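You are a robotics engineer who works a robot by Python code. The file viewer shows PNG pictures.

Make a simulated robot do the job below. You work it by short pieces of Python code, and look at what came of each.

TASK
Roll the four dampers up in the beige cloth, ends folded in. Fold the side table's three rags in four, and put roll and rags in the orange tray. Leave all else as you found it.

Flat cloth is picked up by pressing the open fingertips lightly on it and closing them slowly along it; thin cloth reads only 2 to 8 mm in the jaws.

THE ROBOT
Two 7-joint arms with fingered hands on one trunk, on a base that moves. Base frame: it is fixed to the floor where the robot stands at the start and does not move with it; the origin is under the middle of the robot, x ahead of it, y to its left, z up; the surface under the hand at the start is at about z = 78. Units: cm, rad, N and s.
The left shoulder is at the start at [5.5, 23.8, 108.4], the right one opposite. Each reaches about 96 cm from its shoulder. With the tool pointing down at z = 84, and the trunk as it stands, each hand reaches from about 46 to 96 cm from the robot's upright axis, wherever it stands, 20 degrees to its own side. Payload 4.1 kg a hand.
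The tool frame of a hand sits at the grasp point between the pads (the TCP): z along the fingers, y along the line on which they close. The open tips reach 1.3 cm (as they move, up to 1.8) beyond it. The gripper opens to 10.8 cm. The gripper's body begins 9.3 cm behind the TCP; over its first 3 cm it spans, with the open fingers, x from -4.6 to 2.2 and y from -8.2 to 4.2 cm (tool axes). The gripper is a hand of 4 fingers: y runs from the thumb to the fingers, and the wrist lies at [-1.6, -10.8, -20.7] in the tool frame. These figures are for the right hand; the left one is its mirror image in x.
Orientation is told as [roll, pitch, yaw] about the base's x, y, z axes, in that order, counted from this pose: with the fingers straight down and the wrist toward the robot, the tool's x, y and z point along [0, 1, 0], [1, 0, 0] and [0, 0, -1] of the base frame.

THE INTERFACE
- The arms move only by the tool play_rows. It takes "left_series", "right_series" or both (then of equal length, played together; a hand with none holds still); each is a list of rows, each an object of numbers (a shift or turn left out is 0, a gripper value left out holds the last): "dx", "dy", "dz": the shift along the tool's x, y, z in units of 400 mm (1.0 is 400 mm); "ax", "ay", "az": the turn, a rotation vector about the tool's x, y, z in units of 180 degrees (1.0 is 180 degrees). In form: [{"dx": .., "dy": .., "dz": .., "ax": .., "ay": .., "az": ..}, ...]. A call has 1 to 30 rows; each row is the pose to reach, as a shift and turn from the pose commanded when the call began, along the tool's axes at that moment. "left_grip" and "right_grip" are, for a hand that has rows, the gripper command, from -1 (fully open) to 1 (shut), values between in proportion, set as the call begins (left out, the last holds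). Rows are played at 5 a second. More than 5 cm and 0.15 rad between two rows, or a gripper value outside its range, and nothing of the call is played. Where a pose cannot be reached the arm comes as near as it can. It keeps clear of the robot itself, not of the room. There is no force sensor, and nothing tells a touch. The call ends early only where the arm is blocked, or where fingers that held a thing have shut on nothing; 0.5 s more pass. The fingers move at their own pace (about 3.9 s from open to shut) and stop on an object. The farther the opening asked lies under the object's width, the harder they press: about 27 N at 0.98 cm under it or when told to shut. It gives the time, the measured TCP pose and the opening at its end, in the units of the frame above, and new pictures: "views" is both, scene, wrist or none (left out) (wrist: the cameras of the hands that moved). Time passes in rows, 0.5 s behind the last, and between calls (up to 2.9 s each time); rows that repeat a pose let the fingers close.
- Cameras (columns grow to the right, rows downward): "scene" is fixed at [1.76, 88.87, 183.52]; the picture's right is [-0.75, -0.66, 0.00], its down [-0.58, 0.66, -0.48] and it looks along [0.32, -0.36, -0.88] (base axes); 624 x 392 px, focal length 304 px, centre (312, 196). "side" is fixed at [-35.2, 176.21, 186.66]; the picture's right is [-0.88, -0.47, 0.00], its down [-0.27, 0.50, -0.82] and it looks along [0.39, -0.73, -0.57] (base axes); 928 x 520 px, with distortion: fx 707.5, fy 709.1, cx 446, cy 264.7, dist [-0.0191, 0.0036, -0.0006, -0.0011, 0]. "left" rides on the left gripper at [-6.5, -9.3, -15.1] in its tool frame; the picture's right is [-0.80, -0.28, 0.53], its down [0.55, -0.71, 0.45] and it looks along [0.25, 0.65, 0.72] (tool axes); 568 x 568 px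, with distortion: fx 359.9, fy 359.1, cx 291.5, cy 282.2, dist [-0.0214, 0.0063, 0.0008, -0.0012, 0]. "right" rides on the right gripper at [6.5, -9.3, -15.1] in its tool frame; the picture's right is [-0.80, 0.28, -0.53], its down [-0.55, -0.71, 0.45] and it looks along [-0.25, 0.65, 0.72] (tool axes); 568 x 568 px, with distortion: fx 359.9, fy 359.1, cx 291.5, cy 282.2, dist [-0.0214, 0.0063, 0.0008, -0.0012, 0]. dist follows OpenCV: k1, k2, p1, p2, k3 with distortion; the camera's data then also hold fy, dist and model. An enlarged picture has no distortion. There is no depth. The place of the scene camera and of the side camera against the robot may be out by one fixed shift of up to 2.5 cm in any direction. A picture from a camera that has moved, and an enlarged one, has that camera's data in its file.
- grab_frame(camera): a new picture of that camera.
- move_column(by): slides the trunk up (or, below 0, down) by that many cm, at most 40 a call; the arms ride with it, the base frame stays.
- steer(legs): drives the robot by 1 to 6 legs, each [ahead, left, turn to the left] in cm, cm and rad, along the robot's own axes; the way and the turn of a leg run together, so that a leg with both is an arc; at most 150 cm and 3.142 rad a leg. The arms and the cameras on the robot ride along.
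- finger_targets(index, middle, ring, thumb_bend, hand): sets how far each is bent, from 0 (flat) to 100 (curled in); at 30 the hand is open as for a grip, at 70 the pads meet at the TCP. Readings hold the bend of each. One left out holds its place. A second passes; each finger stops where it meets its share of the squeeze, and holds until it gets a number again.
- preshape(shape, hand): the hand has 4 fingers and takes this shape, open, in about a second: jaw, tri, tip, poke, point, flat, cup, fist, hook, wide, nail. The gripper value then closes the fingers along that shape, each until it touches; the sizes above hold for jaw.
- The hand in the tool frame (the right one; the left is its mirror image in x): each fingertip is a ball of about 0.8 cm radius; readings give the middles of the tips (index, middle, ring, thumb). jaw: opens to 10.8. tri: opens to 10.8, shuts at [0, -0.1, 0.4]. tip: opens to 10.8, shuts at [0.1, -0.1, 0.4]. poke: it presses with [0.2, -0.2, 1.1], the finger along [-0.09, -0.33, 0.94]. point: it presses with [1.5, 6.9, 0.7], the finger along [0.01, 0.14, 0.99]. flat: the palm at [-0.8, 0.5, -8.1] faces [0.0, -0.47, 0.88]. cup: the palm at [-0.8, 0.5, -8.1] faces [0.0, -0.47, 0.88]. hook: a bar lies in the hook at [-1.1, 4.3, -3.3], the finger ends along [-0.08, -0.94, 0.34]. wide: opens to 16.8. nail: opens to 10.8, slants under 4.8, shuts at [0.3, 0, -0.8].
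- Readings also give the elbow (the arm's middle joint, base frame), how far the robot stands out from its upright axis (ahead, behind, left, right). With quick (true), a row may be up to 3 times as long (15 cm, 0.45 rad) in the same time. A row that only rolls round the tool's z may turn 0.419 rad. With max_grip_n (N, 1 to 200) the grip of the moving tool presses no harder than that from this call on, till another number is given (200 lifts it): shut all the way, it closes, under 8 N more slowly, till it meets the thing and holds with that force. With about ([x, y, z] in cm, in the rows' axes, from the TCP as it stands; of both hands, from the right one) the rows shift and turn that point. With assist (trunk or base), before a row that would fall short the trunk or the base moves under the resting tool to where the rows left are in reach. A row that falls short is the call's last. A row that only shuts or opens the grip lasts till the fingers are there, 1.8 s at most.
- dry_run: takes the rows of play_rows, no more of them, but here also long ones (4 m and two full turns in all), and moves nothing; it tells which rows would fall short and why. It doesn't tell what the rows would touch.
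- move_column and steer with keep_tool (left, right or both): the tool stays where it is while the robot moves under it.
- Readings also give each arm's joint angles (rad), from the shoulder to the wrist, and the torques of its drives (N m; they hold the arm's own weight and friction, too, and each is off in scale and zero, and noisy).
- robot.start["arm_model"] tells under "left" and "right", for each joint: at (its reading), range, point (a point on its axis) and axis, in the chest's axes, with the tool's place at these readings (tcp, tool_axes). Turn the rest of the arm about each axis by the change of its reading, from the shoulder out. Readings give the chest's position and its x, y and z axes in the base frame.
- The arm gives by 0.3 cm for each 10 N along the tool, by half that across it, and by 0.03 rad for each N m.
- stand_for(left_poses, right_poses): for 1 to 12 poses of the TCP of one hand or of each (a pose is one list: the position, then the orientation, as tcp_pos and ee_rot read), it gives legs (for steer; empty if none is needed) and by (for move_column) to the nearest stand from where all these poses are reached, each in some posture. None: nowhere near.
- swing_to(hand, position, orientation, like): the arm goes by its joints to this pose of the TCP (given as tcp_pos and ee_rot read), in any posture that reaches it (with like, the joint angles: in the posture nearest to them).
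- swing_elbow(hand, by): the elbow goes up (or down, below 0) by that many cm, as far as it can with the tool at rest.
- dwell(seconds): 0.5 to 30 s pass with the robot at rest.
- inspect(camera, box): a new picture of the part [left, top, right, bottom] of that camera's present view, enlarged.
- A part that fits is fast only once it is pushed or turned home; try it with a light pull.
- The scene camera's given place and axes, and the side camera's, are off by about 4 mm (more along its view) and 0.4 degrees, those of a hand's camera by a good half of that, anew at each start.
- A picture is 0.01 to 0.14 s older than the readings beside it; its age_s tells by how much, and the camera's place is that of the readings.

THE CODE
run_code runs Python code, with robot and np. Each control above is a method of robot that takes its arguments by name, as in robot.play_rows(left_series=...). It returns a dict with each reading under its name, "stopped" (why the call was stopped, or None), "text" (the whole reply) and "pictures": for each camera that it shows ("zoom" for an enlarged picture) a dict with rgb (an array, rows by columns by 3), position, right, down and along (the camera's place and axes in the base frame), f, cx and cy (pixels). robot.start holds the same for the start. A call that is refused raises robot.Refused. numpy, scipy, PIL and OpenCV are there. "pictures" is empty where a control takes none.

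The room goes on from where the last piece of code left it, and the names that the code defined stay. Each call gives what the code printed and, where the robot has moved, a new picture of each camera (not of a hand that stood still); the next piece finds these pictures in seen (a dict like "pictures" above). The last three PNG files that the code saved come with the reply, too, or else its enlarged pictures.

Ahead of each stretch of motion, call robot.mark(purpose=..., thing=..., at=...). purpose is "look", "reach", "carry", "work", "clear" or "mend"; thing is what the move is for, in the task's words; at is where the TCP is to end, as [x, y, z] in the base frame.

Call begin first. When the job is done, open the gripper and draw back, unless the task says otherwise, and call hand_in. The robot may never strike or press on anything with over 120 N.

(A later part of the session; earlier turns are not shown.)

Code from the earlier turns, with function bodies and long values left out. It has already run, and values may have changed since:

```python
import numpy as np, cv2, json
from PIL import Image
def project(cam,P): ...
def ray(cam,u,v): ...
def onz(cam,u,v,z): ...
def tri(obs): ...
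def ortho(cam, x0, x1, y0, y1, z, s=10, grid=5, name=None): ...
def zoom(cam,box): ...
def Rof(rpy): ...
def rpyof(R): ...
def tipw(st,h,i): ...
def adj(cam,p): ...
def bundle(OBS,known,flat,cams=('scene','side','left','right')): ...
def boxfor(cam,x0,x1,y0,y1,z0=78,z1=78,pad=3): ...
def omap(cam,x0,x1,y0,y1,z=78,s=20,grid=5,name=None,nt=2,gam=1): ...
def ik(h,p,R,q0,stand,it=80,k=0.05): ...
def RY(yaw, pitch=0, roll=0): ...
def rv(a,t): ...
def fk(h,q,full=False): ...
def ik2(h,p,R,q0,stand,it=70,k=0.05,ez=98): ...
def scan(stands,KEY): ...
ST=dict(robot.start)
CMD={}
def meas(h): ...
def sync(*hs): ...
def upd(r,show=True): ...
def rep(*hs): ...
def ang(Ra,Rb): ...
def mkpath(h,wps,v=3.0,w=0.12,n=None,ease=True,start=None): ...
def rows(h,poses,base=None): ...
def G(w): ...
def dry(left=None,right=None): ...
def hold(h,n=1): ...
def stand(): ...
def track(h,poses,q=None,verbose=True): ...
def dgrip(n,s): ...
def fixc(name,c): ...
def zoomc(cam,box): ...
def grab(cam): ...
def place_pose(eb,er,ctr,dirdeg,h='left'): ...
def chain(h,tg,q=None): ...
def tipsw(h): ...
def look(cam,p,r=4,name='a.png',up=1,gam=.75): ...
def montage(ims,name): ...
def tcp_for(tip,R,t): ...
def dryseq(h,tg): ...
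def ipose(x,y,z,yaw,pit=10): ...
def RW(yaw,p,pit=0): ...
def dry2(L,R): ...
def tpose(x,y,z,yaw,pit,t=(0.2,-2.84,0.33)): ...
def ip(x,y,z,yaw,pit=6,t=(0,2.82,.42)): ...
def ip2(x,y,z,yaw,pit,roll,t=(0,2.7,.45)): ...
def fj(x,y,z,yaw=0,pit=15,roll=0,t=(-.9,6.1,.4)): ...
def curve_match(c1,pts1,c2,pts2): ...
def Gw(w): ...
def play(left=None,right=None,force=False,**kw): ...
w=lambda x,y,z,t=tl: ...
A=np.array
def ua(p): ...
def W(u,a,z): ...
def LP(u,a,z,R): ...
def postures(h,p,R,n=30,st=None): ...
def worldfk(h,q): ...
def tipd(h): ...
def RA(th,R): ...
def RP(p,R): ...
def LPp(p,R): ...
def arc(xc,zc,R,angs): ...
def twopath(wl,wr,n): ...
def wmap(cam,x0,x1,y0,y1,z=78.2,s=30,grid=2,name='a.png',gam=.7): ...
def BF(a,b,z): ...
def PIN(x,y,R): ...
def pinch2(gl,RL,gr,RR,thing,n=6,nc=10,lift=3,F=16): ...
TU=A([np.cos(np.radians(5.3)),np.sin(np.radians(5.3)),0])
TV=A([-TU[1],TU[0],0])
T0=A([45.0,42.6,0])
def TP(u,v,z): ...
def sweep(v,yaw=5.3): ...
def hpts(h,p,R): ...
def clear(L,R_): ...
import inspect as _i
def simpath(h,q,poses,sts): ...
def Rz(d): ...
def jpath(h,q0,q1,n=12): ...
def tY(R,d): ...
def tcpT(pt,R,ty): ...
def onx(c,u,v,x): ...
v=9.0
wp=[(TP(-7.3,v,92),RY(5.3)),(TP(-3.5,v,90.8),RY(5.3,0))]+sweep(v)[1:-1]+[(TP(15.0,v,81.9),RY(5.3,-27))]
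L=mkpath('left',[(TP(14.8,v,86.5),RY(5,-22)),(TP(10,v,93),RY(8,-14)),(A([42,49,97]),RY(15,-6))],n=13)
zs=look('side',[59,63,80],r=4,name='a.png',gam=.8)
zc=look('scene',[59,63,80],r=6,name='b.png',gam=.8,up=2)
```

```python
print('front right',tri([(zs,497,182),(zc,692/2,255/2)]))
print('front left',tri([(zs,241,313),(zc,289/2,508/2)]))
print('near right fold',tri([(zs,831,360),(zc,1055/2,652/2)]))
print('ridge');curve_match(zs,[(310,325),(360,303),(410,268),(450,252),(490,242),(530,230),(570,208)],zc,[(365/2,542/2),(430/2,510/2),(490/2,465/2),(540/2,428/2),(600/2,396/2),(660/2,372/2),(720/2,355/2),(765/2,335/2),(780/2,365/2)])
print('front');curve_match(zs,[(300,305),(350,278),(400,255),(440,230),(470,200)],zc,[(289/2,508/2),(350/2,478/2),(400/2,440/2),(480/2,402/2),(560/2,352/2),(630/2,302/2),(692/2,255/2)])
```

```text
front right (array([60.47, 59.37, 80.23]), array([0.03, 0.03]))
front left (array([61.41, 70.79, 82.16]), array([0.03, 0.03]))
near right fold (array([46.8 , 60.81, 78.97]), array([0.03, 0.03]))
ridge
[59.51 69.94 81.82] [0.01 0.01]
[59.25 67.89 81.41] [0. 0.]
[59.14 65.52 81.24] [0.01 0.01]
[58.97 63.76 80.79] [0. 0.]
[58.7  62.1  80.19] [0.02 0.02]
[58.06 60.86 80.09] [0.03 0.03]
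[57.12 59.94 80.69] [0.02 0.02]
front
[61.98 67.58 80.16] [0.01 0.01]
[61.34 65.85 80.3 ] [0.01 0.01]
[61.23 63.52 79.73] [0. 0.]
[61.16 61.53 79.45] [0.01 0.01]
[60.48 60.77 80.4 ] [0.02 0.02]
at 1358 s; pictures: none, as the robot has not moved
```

```python
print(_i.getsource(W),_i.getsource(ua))
gp=W(-3.6,2.3,79.4);print(gp)
Rp=RY(49,0,-3)
for dz in (0,8,14):
    st=list(stand());st[3]+=dz;st=tuple(st)
    P=mkpath('left',[(gp+[0,0,12],Rp),(gp,Rp),(gp+[0,0,6],Rp),(A([33,58,96]),RY(30)),(TP(11,25,95),RY(5.3)),(TP(6.5,25,80.5),RY(5.3))],v=2.5,start=(CMD['left'][0]+[0,0,dz],CMD['left'][1]))
    q,el=simpath('left',A(ST['left_joint angles']),P,[st]*len(P))
    print(dz,'maxerr',el[:,3].max().round(2),'margin',el[:,4].round(2)[::2],'elbz',el[:,2].min().round(0))
omap('side',4,42,32,72,z=79,s=24,name='a.png',gam=.8);omap('scene',4,42,32,72,z=79,s=24,name='b.png',gam=.8)
```

```text
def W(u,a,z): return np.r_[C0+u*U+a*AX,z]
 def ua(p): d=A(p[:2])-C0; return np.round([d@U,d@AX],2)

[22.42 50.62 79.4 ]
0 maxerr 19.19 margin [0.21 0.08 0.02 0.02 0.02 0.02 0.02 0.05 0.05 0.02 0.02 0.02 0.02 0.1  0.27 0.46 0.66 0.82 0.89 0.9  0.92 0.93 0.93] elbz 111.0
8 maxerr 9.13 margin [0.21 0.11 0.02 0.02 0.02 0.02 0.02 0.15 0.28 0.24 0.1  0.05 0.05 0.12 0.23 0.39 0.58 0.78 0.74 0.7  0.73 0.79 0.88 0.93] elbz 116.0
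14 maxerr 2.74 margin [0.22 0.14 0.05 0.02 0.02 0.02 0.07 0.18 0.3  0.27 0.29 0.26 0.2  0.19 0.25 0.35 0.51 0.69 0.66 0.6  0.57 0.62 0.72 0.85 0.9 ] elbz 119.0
at 1358 s; pictures: a.png, b.png
```

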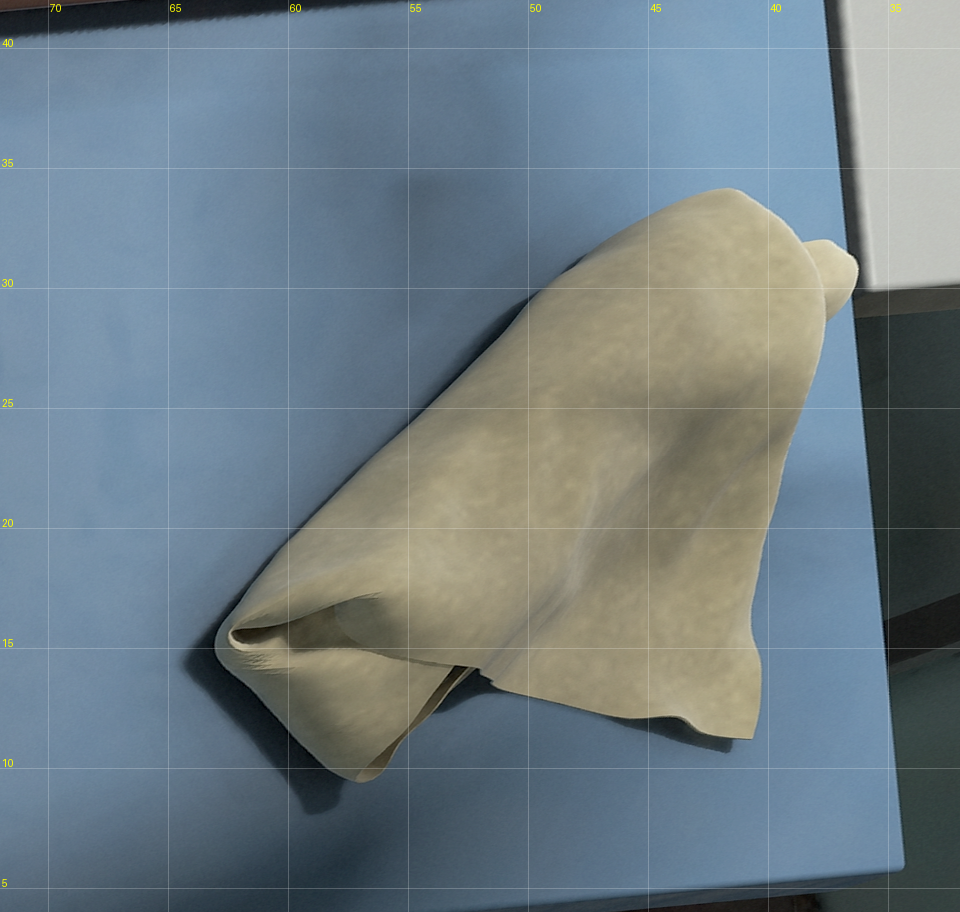

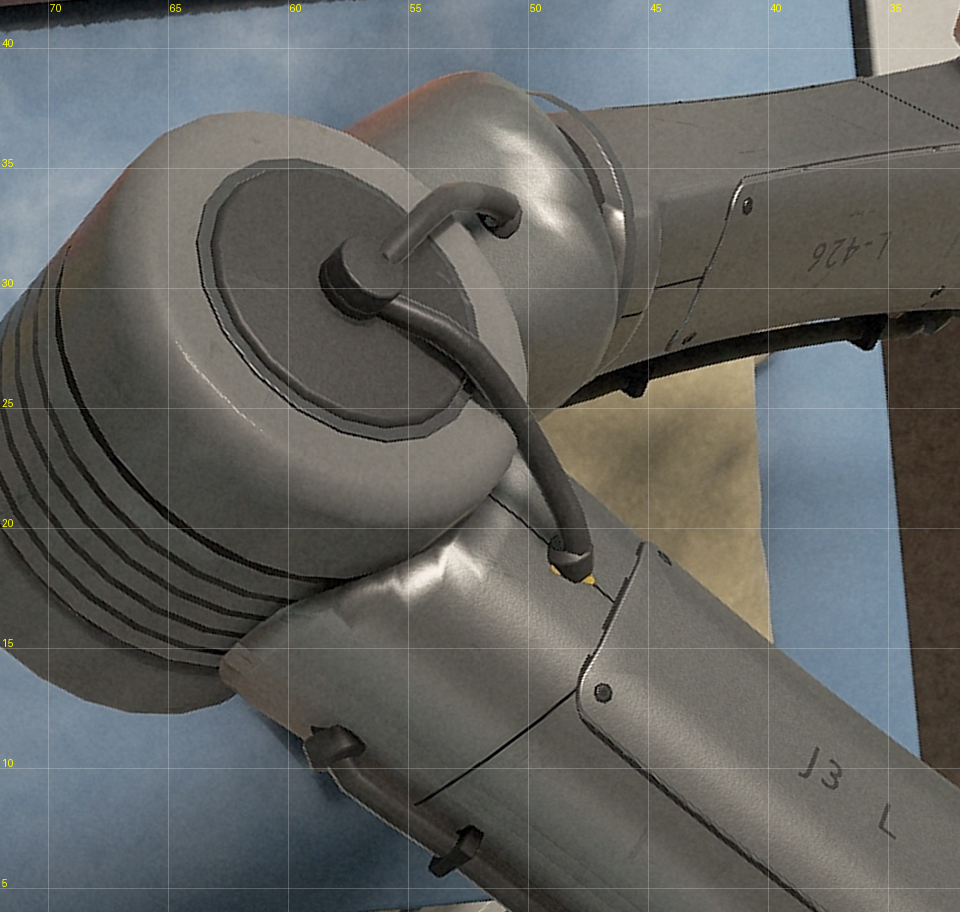

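```python
for dx,dy,dz in [(-8,0,0),(-11,0,0),(-13,0,0),(-11,-3,0),(-13,3,0),(-9,0,6)]:
    st=list(stand());st[0]+=dx;st[1]+=dy;st[3]+=dz;st=tuple(st)
    P=mkpath('left',[(gp+[0,0,12],Rp),(gp,Rp),(gp+[0,0,6],Rp),(A([30,56,96]),RY(35)),(TP(14,25,97),RY(5.3)),(TP(6.5,25,80.5),RY(5.3))],v=2.5,start=(CMD['left'][0]+[dx,dy,dz],CMD['left'][1]))
    q,el=simpath('left',A(ST['left_joint angles']),P,[st]*len(P))
    print(dx,dy,dz,'maxerr',el[:,3].max().round(2),'margin',el[:,4].round(2)[::2],'elbz',el[:,2].min().round(0),q)
```

```text
-8 0 0 maxerr 2.34 margin [0.21 0.11 0.02 0.02 0.07 0.18 0.24 0.13 0.07 0.08 0.14 0.25 0.4  0.6  0.82 0.86 0.86 0.9  0.89 0.87 0.84 0.85 0.87] elbz 116.0 [ 1.09  1.09 -1.7   1.27  0.92 -0.41  1.11]
-11 0 0 maxerr 0.0 margin [0.22 0.14 0.07 0.08 0.15 0.26 0.31 0.21 0.15 0.16 0.24 0.35 0.51 0.71 0.87 0.87 0.9  0.81 0.82 0.88 0.88 0.83 0.84] elbz 116.0 [ 1.13  1.   -1.73  1.12  1.12 -0.39  0.94]
-13 0 0 maxerr 0.0 margin [0.22 0.16 0.12 0.14 0.21 0.32 0.36 0.26 0.21 0.22 0.3  0.41 0.57 0.79 0.88 0.88 0.82 0.49 0.52 0.65 0.79 0.85 0.83] elbz 117.0 [ 1.15  0.93 -1.74  1.    1.29 -0.38  0.78]
-11 -3 0 maxerr 0.0 margin [0.22 0.15 0.08 0.09 0.16 0.27 0.32 0.21 0.16 0.18 0.26 0.37 0.54 0.75 0.85 0.85 0.91 0.66 0.67 0.75 0.86 0.83 0.81] elbz 117.0 [ 1.14  1.   -1.76  1.05  1.29 -0.34  0.77]
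-13 3 0 maxerr 0.0 margin [0.22 0.16 0.12 0.14 0.21 0.32 0.36 0.26 0.2  0.22 0.29 0.39 0.55 0.76 0.89 0.89 0.92 0.7  0.71 0.79 0.89 0.86 0.86] elbz 116.0 [ 1.14  0.93 -1.71  1.07  1.13 -0.42  0.94]
-9 0 6 maxerr 0.0 margin [0.22 0.15 0.09 0.09 0.15 0.27 0.39 0.37 0.25 0.2  0.21 0.29 0.41 0.58 0.79 0.79 0.76 0.79 0.83 0.81 0.77 0.73 0.78] elbz 118.0 [ 1.04  0.95 -1.77  1.06  0.95 -0.29  1.11]
at 1358 s; pictures: none, as the robot has not moved
```

```python
gp=W(-3.6,2.0,79.3)
robot.mark(purpose='reach',thing='roll',at=list(gp+[0,0,8]))
r=robot.steer(legs=[[-12,0,0]],keep_tool='left');upd(r);sync();print(stand())
r=robot.preshape(shape='jaw',hand='left');upd(r);sync('left')
L=mkpath('left',[(A([30,50.5,93]),RY(35,-2,-2)),(gp+[0,0,8],Rp)],n=14)
track('left',L)
play(L,lw=9.5)
rep()
look('left',W(-3.6,2,80),r=12,name='a.png',gam=.8);look('side',W(-3.6,2,81),r=12,name='b.png',gam=.8)
```

```text
(-29.76, 20.88, -0.002, 122.17)
left maxerr 0.00 minmargin 0.17 minelbz 121 end elbow [  3.5   73.71 121.46] q [ 1.17  1.18 -1.76  2.34  0.59 -1.58  2.51]
left [22.67 50.44 87.26] cmd [22.65 50.43 87.3 ] rpy [-2.98  0.   49.1 ] w 9.35 elb [3.2, 74.0, 121.1] 
   tips [[-0.78, 5.51, 0.61], [1.07, 5.53, 0.43], [2.77, 5.57, 0.01], [0.64, -5.52, 0.2]] 
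   q [1.171, 1.182, -1.742, 2.347, 0.597, -1.592, 2.505] tq [16.92, 7.16, 6.04, 2.4, -1.73, -0.77, 0.01]
right [30.2  -2.91 90.  ] cmd [30.25 -2.91 89.96] rpy [ 0.17 -8.08  8.02] w 2.85 elb [-4.9, -32.6, 105.11] 
   tips [[0.02, 1.97, 0.44], [-1.03, -0.37, -5.15], [-2.72, -0.87, -6.02], [0.0, -2.1, 0.26]] 
   q [0.532, 1.011, -0.852, 2.194, 0.367, -1.196, 1.094] tq [15.86, 11.04, 10.88, 5.96, -1.31, 0.39, -0.25]
at 1365 s; pictures: scene, right, left, side, a.png, b.png
```

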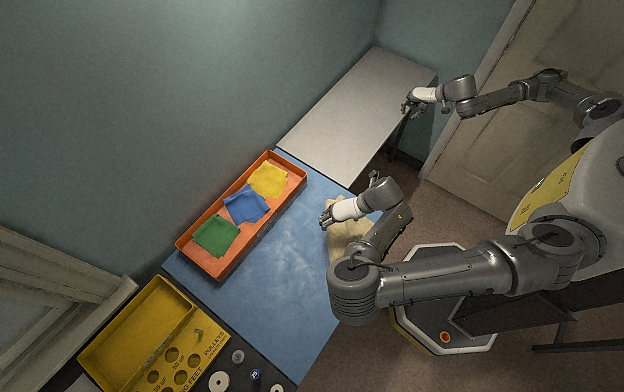

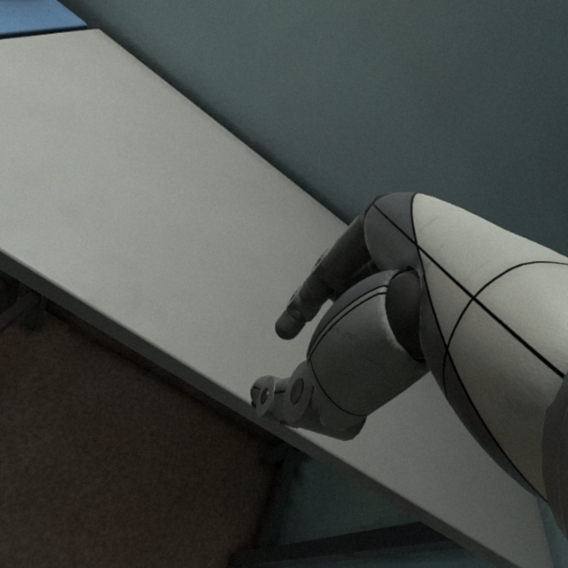

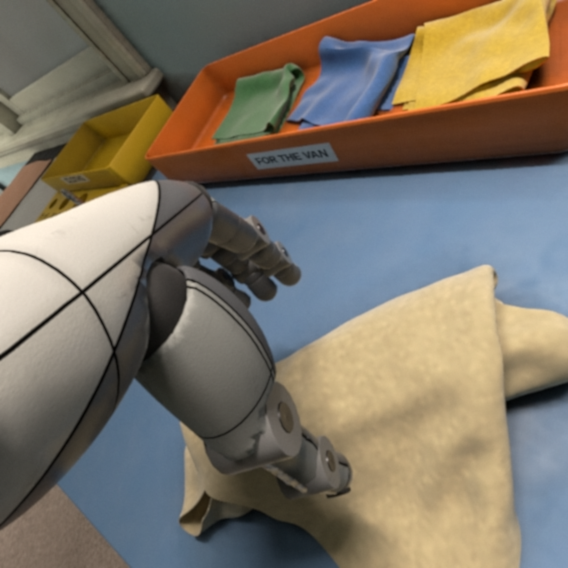

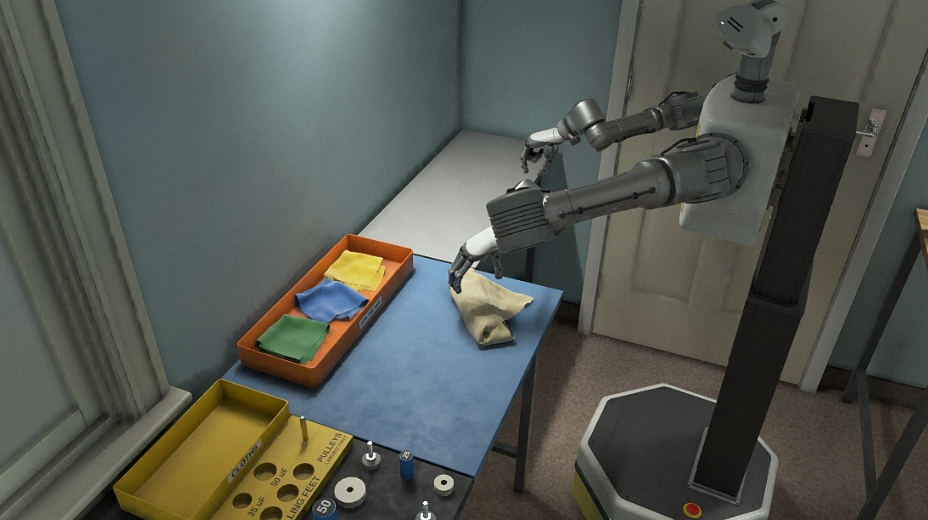

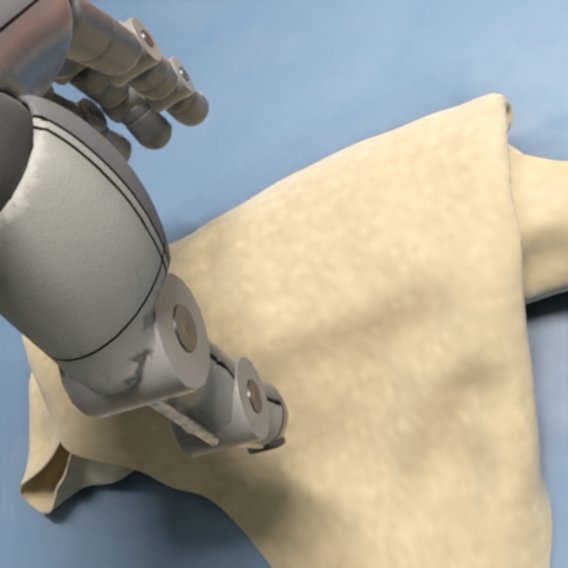

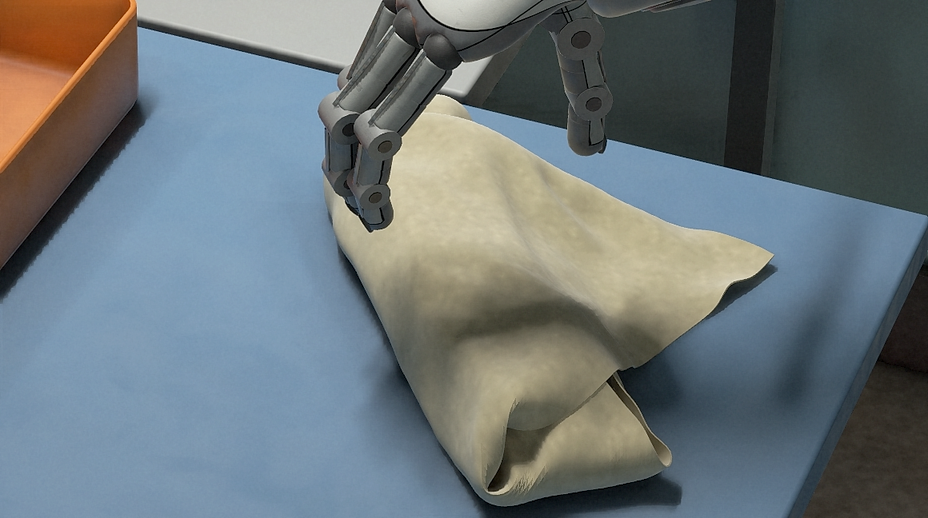

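```python
gp=W(-3.6,2.0,79.45)
robot.mark(purpose='reach',thing='roll',at=list(gp))
play(mkpath('left',[(gp,Rp)],n=9))
def tipsua(): return [(tuple(ua(t)),round(t[2],2)) for t in [meas('left')[0]+meas('left')[1]@A(x) for x in ST['left_fingertips']]]
print(tipsua())
look('side',W(-3.6,2,81),r=11,name='a.png',gam=.8)
play(hold('left',14),left_grip=1,max_grip_n=12)
print(ST['left_width'],tipsua())
look('side',W(-3.6,2,81),r=11,name='b.png',gam=.8);look('left',W(-3.6,0,80),r=11,name='c.png',gam=.9)
```

```text
[((np.float64(1.86), np.float64(1.17)), np.float64(78.85)), ((np.float64(1.91), np.float64(3.02)), np.float64(78.93)), ((np.float64(1.97), np.float64(4.74)), np.float64(79.27)), ((np.float64(-9.15), np.float64(2.78)), np.float64(79.19))]
2.05 [((np.float64(-2.68), np.float64(1.16)), np.float64(78.95)), ((np.float64(-2.6), np.float64(2.86)), np.float64(78.93)), ((np.float64(-2.83), np.float64(4.79)), np.float64(79.41)), ((np.float64(-6.8), np.float64(2.35)), np.float64(79.1))]
at 1374 s; pictures: scene, left, side, a.png, b.png, c.png
```

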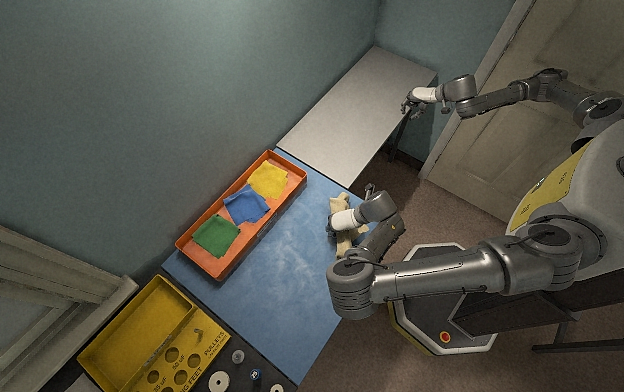

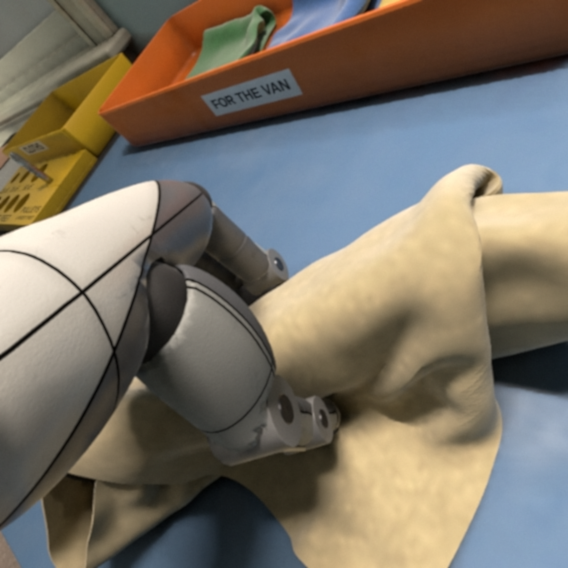

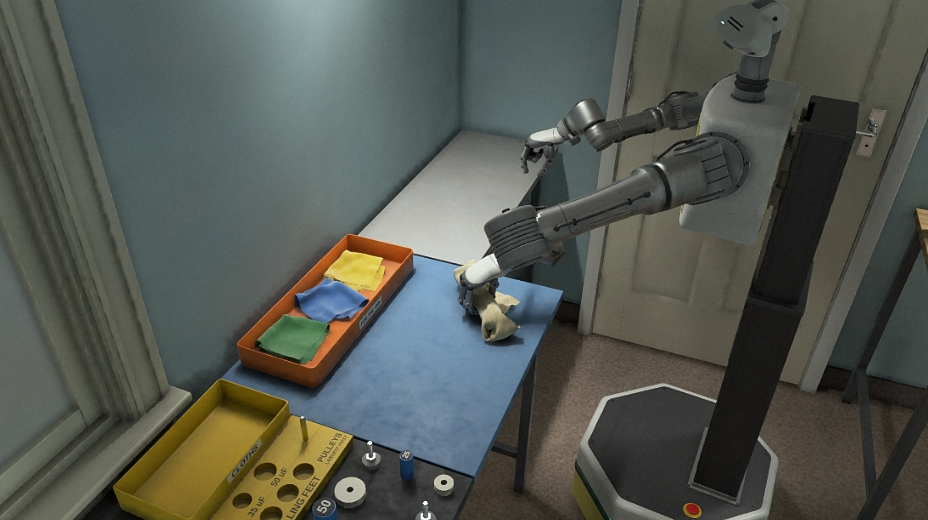

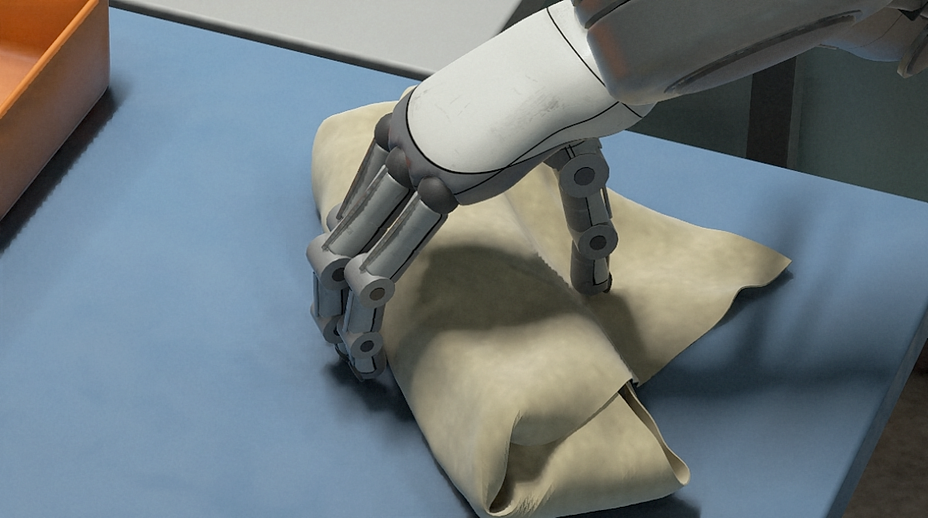

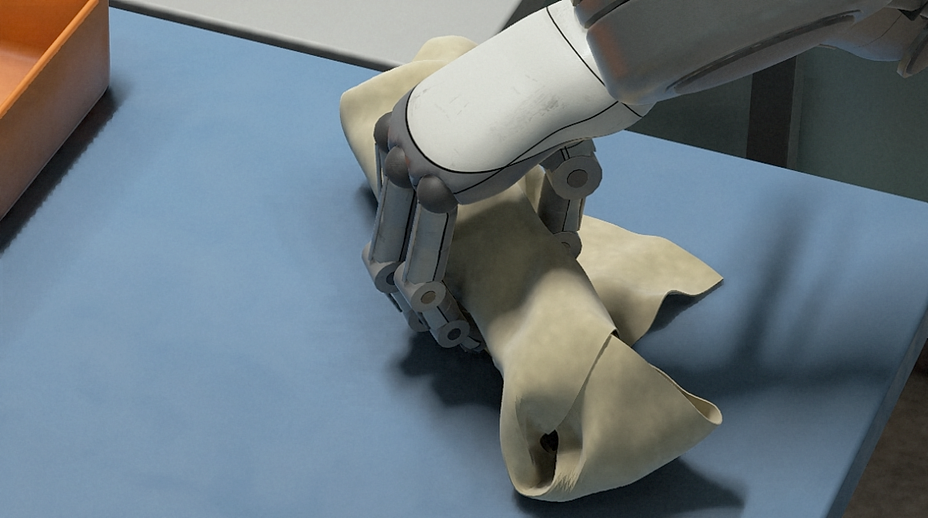

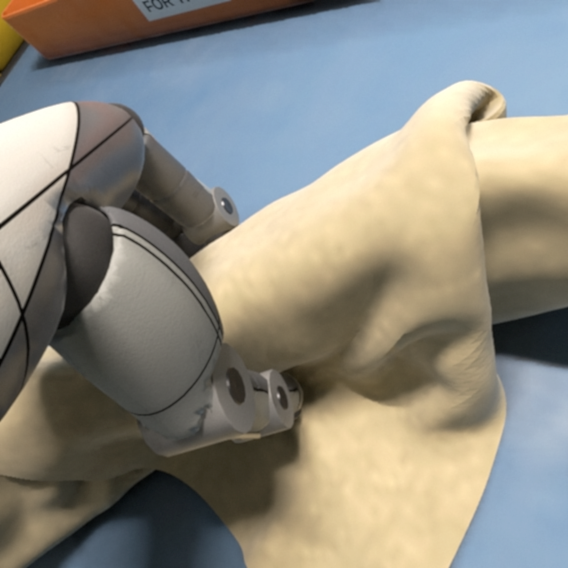

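```python
robot.mark(purpose='carry',thing='roll',at=list(gp+[0,0,3.5]))
play(hold('left',6),left_grip=1,max_grip_n=24)
print(ST['left_width'],tipsua())
play(mkpath('left',[(gp+[0,0,3.5],Rp)],n=8))
print(ST['left_width'],tipsua(),ST['left_joint torques'])
look('side',W(-3.6,2,83),r=11,name='a.png',gam=.8);look('left',W(-3.6,0,83),r=12,name='b.png',gam=.9);look('side',W(-4,13,84),r=5,name='c.png',gam=.6)
```

```text
1.35 [((np.float64(-2.92), np.float64(0.85)), np.float64(78.99)), ((np.float64(-3.07), np.float64(3.07)), np.float64(79.03)), ((np.float64(-3.28), np.float64(4.86)), np.float64(79.45)), ((np.float64(-6.63), np.float64(2.39)), np.float64(79.3))]
1.25 [((np.float64(-2.91), np.float64(0.81)), np.float64(82.43)), ((np.float64(-3.1), np.float64(3.0)), np.float64(82.51)), ((np.float64(-3.26), np.float64(4.82)), np.float64(82.89)), ((np.float64(-6.61), np.float64(2.35)), np.float64(82.74))] [18.75, 7.26, 6.72, 3.54, -2.06, -1.02, 0.02]
at 1378 s; pictures: scene, left, side, a.png, b.png, c.png
```

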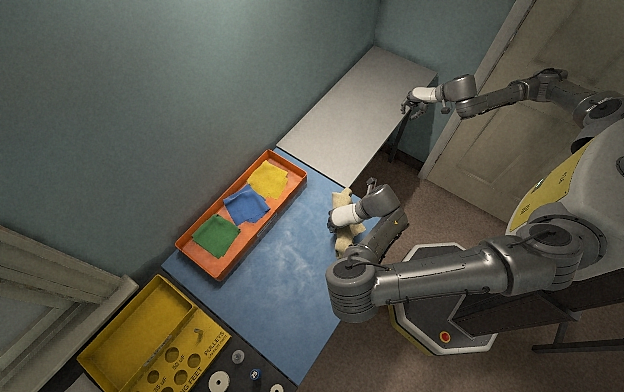

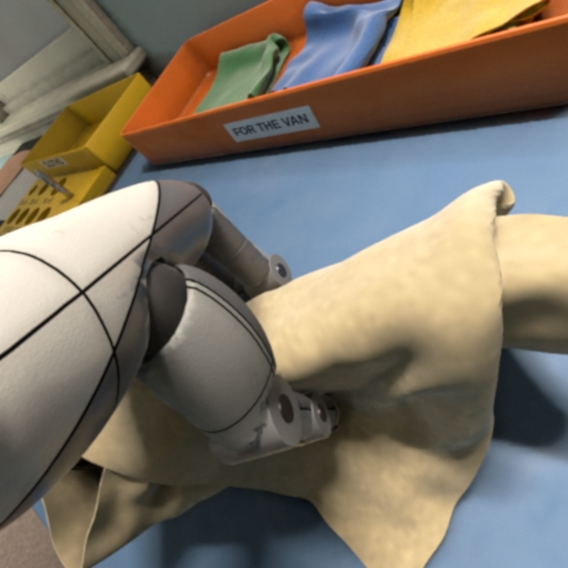

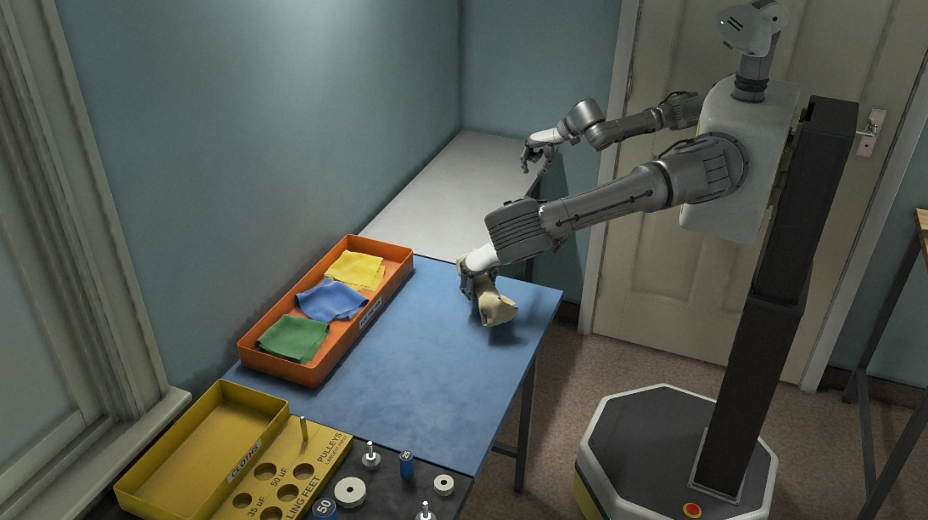

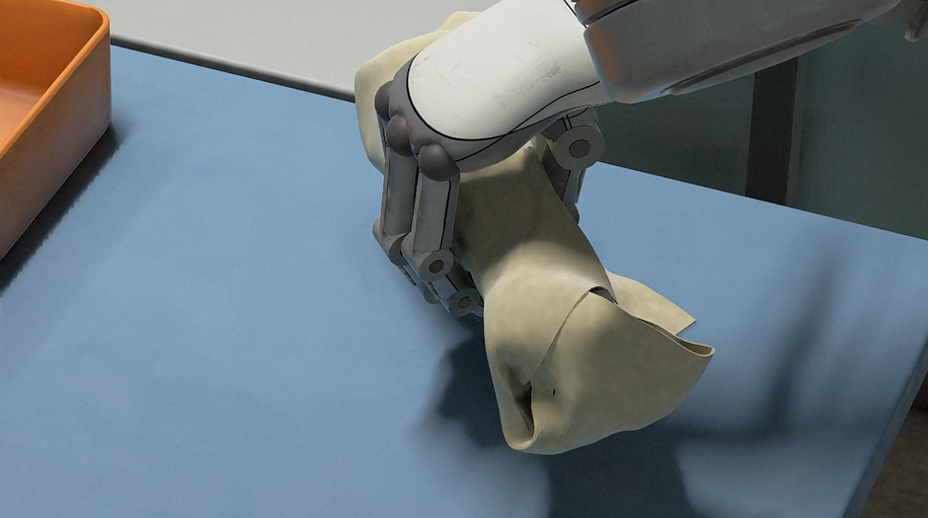

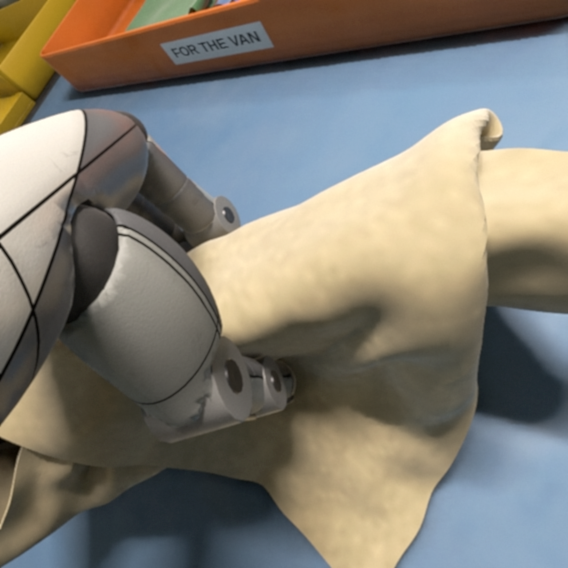

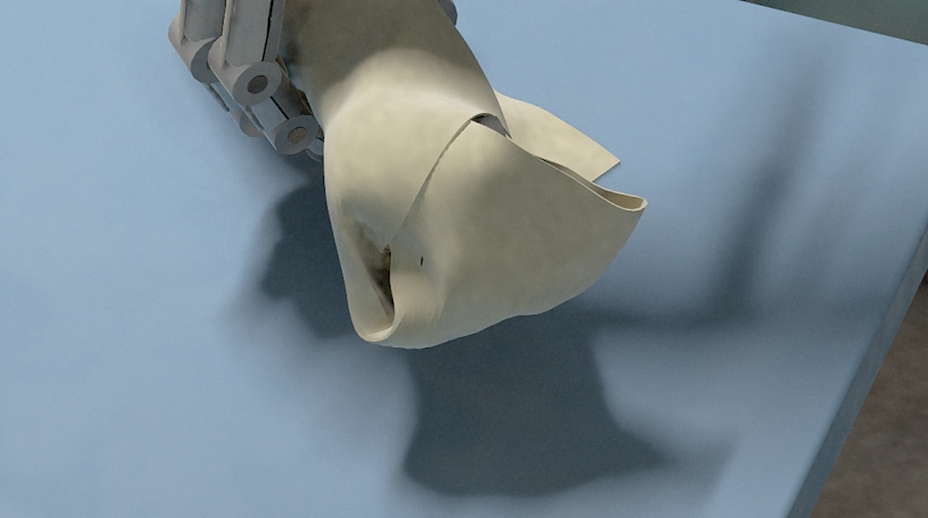

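```python
v=24
robot.mark(purpose='carry',thing='roll',at=list(TP(-7,v,94)))
L=mkpath('left',[(A([25.5,53.5,88]),RY(42,0,-3)),(A([31,60,92.5]),RY(22,-6,-3)),(TP(-7,v,94),RY(5.3,-12,-3))],n=22)
track('left',L)
play(L)
print(ST['left_width'],ST['left_fingertips'])
p=CMD['left'][0]
look('side',p+[0,0,-2],r=13,name='a.png',gam=.7);look('scene',p+[0,0,-2],r=16,name='b.png',gam=.8,up=2);look('right',p+[0,0,-2],r=20,name='c.png',gam=.6) if False else None
```

```text
left maxerr 0.00 minmargin 0.24 minelbz 119 end elbow [ -6.69  79.62 127.5 ] q [ 1.16  1.53 -1.74  1.88  0.25 -0.49  1.75]
0.53 [[-1.15, 0.46, 0.51], [0.97, -0.1, 0.4], [2.81, 0.46, -0.01], [0.09, -2.42, 0.2]]
at 1384 s; pictures: scene, left, side, a.png, b.png
```

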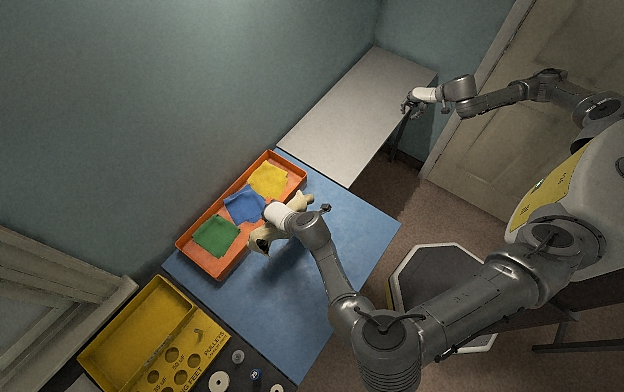

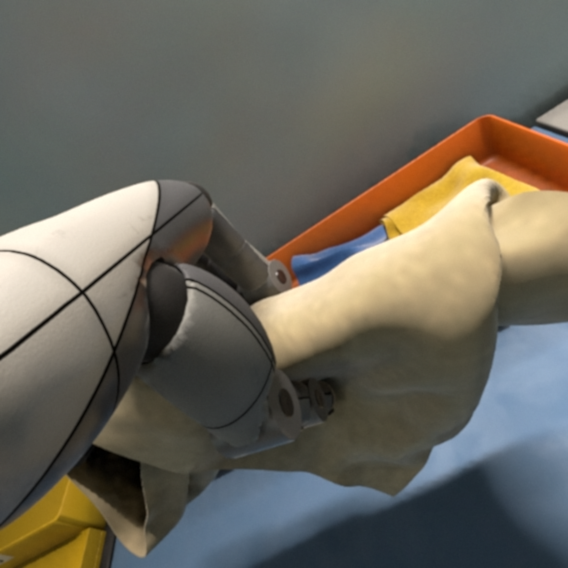

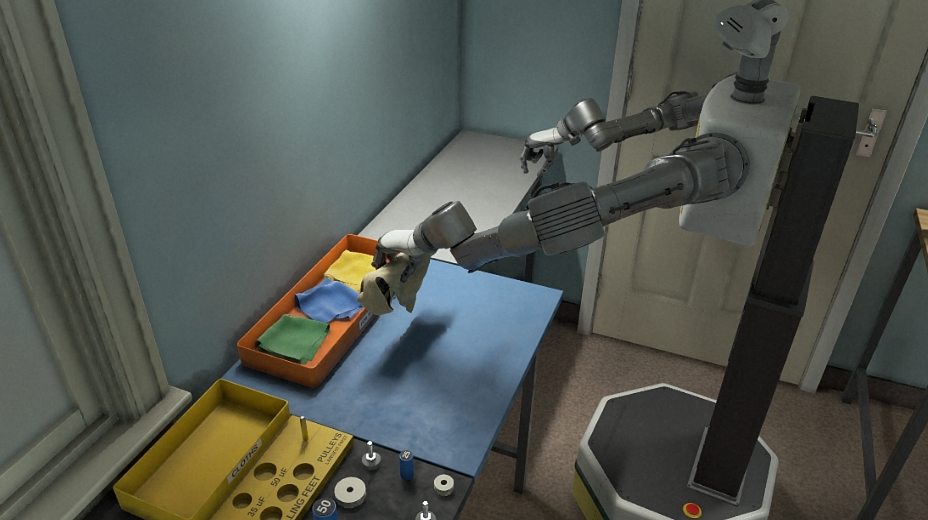

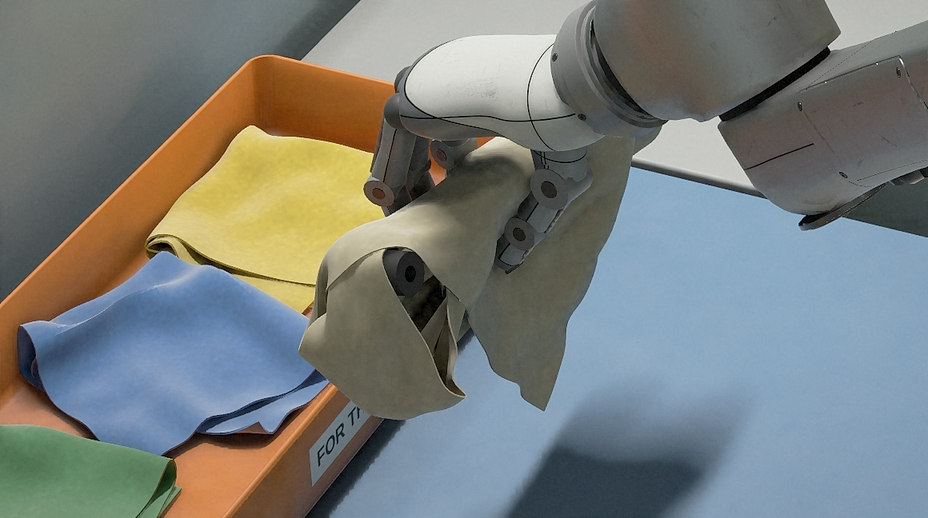

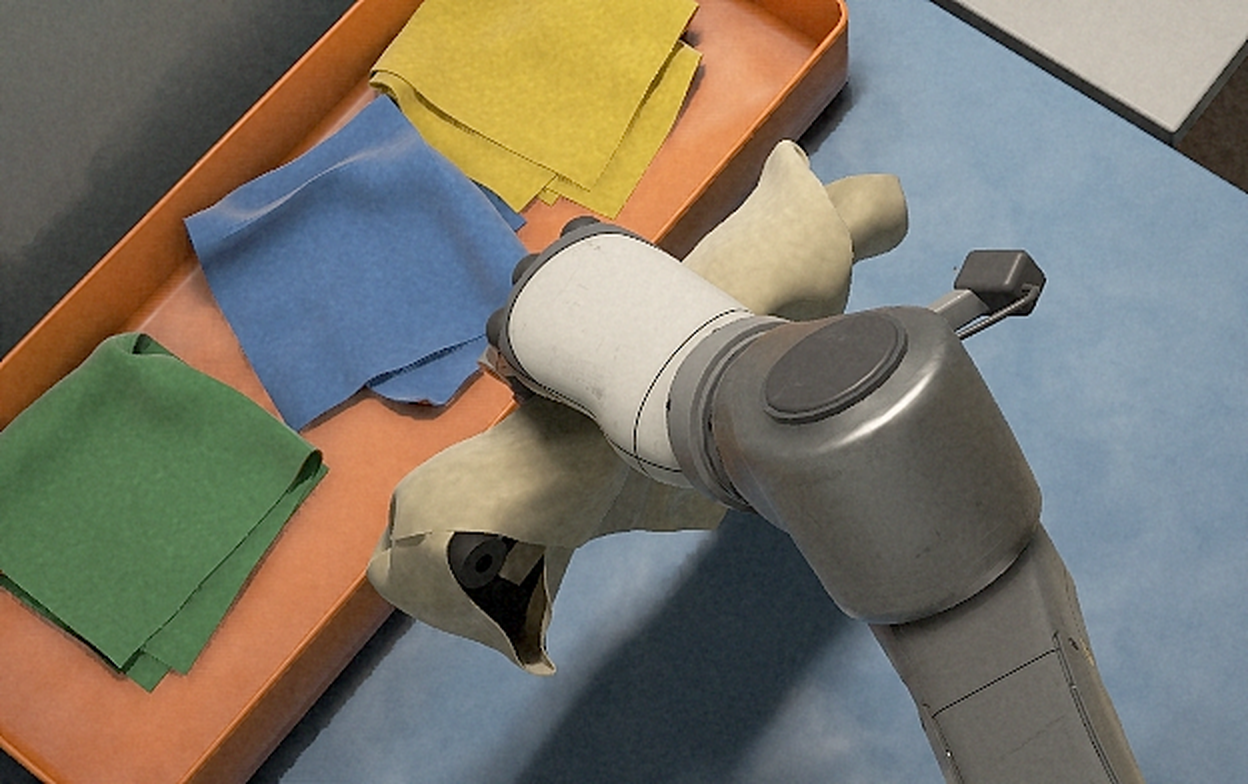

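```python
zs=look('side',p+[0,0,-2],r=13,name='a.png',gam=.7);zc=look('scene',p+[0,0,-2],r=16,name='b.png',gam=.8,up=2);zl=grab('left');Image.fromarray(zl['rgb']).save('c.png')
def uvz(P): d=A(P)-T0;return np.round([d@TU,d@TV,P[2]],1)
t=tri([(zs,545,410),(zl,393,495)]);print('tail',uvz(t[0]),t[1])
t=tri([(zs,464,397),(zc,552/2,670/2),(zl,143,556)]);print('left low corner',uvz(t[0]),t[1])
t=tri([(zs,299,352),(zc,368/2,572/2)]);print('left far corner',uvz(t[0]),t[1])
t=tri([(zs,408,273),(zc,482/2,563/2)]);print('eye',uvz(t[0]),t[1])
t=tri([(zl,488,180),(zc,790/2,141/2)]);print('right far corner',uvz(t[0]),t[1])
print(uvz(p),ST['left_width'])
```

```text
tail [-11.3  24.5  84.3] [0.01 0.01]
left low corner [-12.3  34.8  92.9] [0.02 0.09 0.11]
left far corner [-4.4 36.2 94.1] [0.01 0.01]
eye [-9.3 34.2 98.8] [0. 0.]
right far corner [-7.  12.9 97.1] [0.02 0.02]
[-7. 24. 94.] 0.53
at 1384 s; pictures: a.png, b.png, c.png
```

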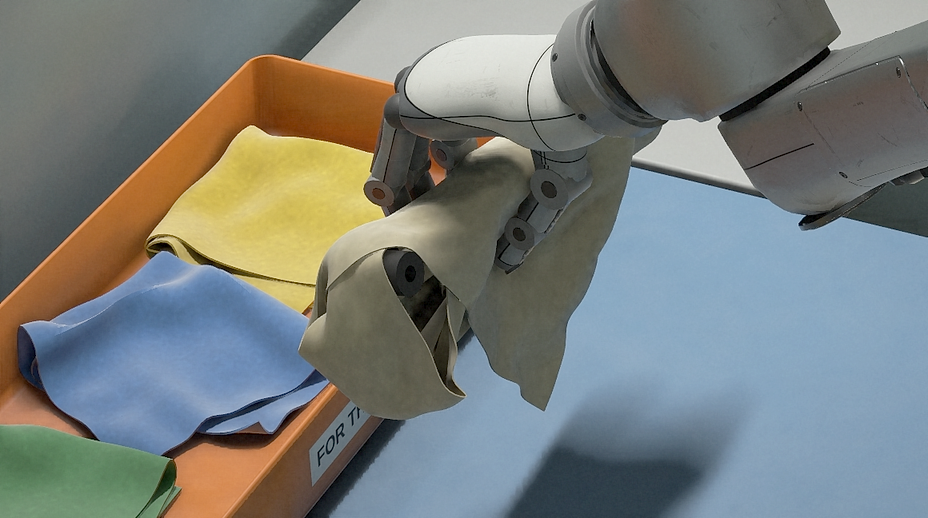

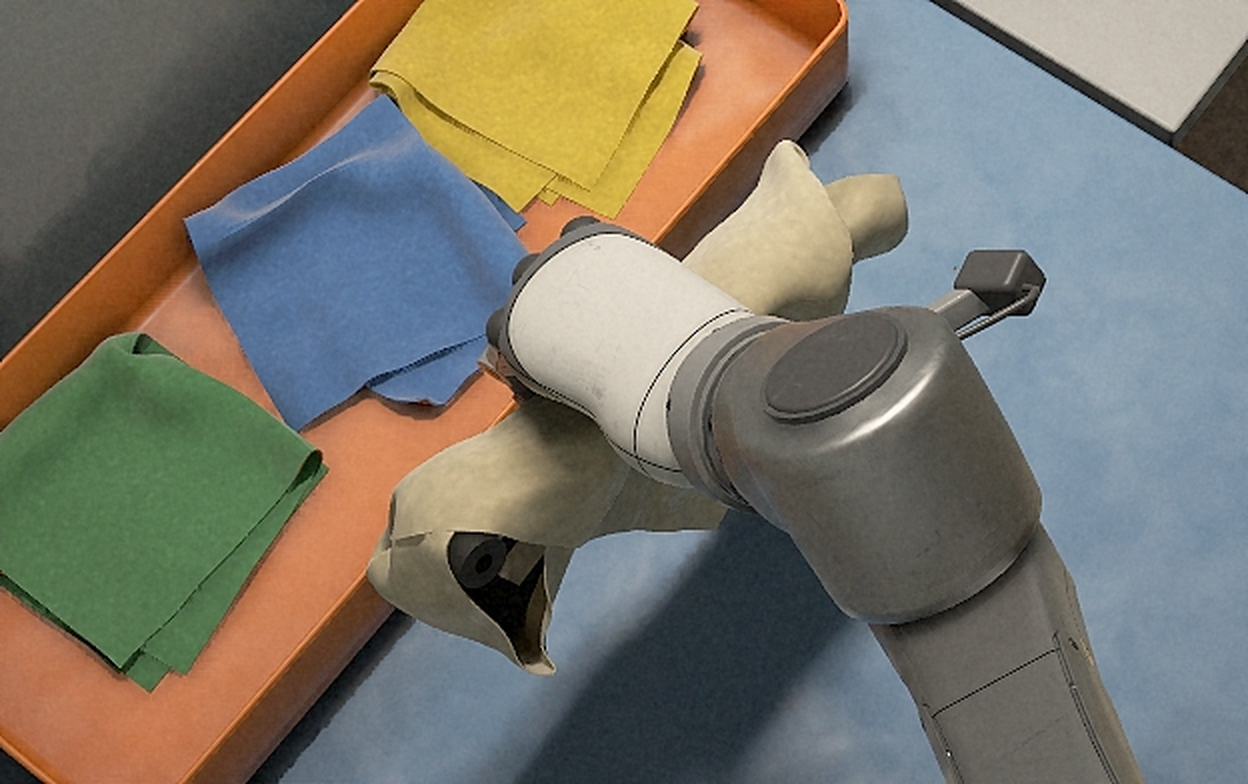

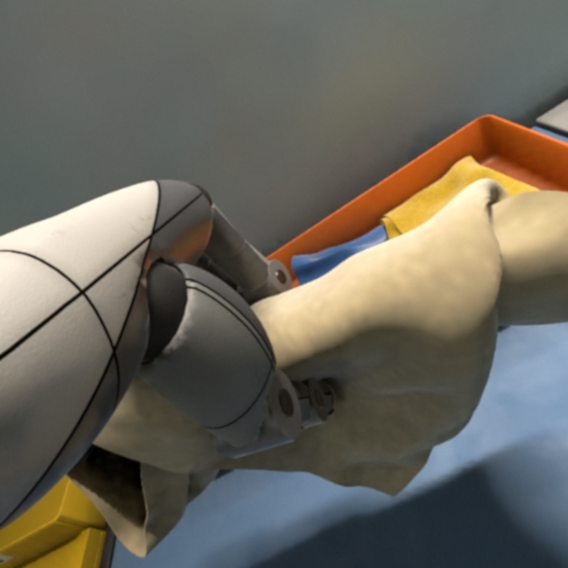

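```python
robot.mark(purpose='carry',thing='roll',at=list(TP(15.3,v,91.5)))
L=mkpath('left',[(TP(1,v,96),RY(5.3,-15,-3)),(TP(11,v,95.5),RY(5.3,-24,-3)),(TP(15.3,v,91.5),RY(5.3,-30,-3))],n=17)
track('left',L)
play(L)
print(ST['left_width'],ST['left_fingertips'])
p=CMD['left'][0]
zs=look('side',p+[0,0,-3],r=12,name='a.png',gam=.7);zc=look('scene',p+[0,0,-2],r=16,name='b.png',gam=.8,up=2)
```

```text
left maxerr 0.00 minmargin 0.63 minelbz 111 end elbow [  5.26  69.61 111.25] q [ 0.92  0.94 -1.22  0.9  -0.09 -0.15  1.72]
0.5 [[-1.06, 0.39, 0.47], [0.97, -0.1, 0.4], [2.75, 0.48, -0.13], [0.09, -2.42, 0.2]]
at 1388 s; pictures: scene, left, side, a.png, b.png
```

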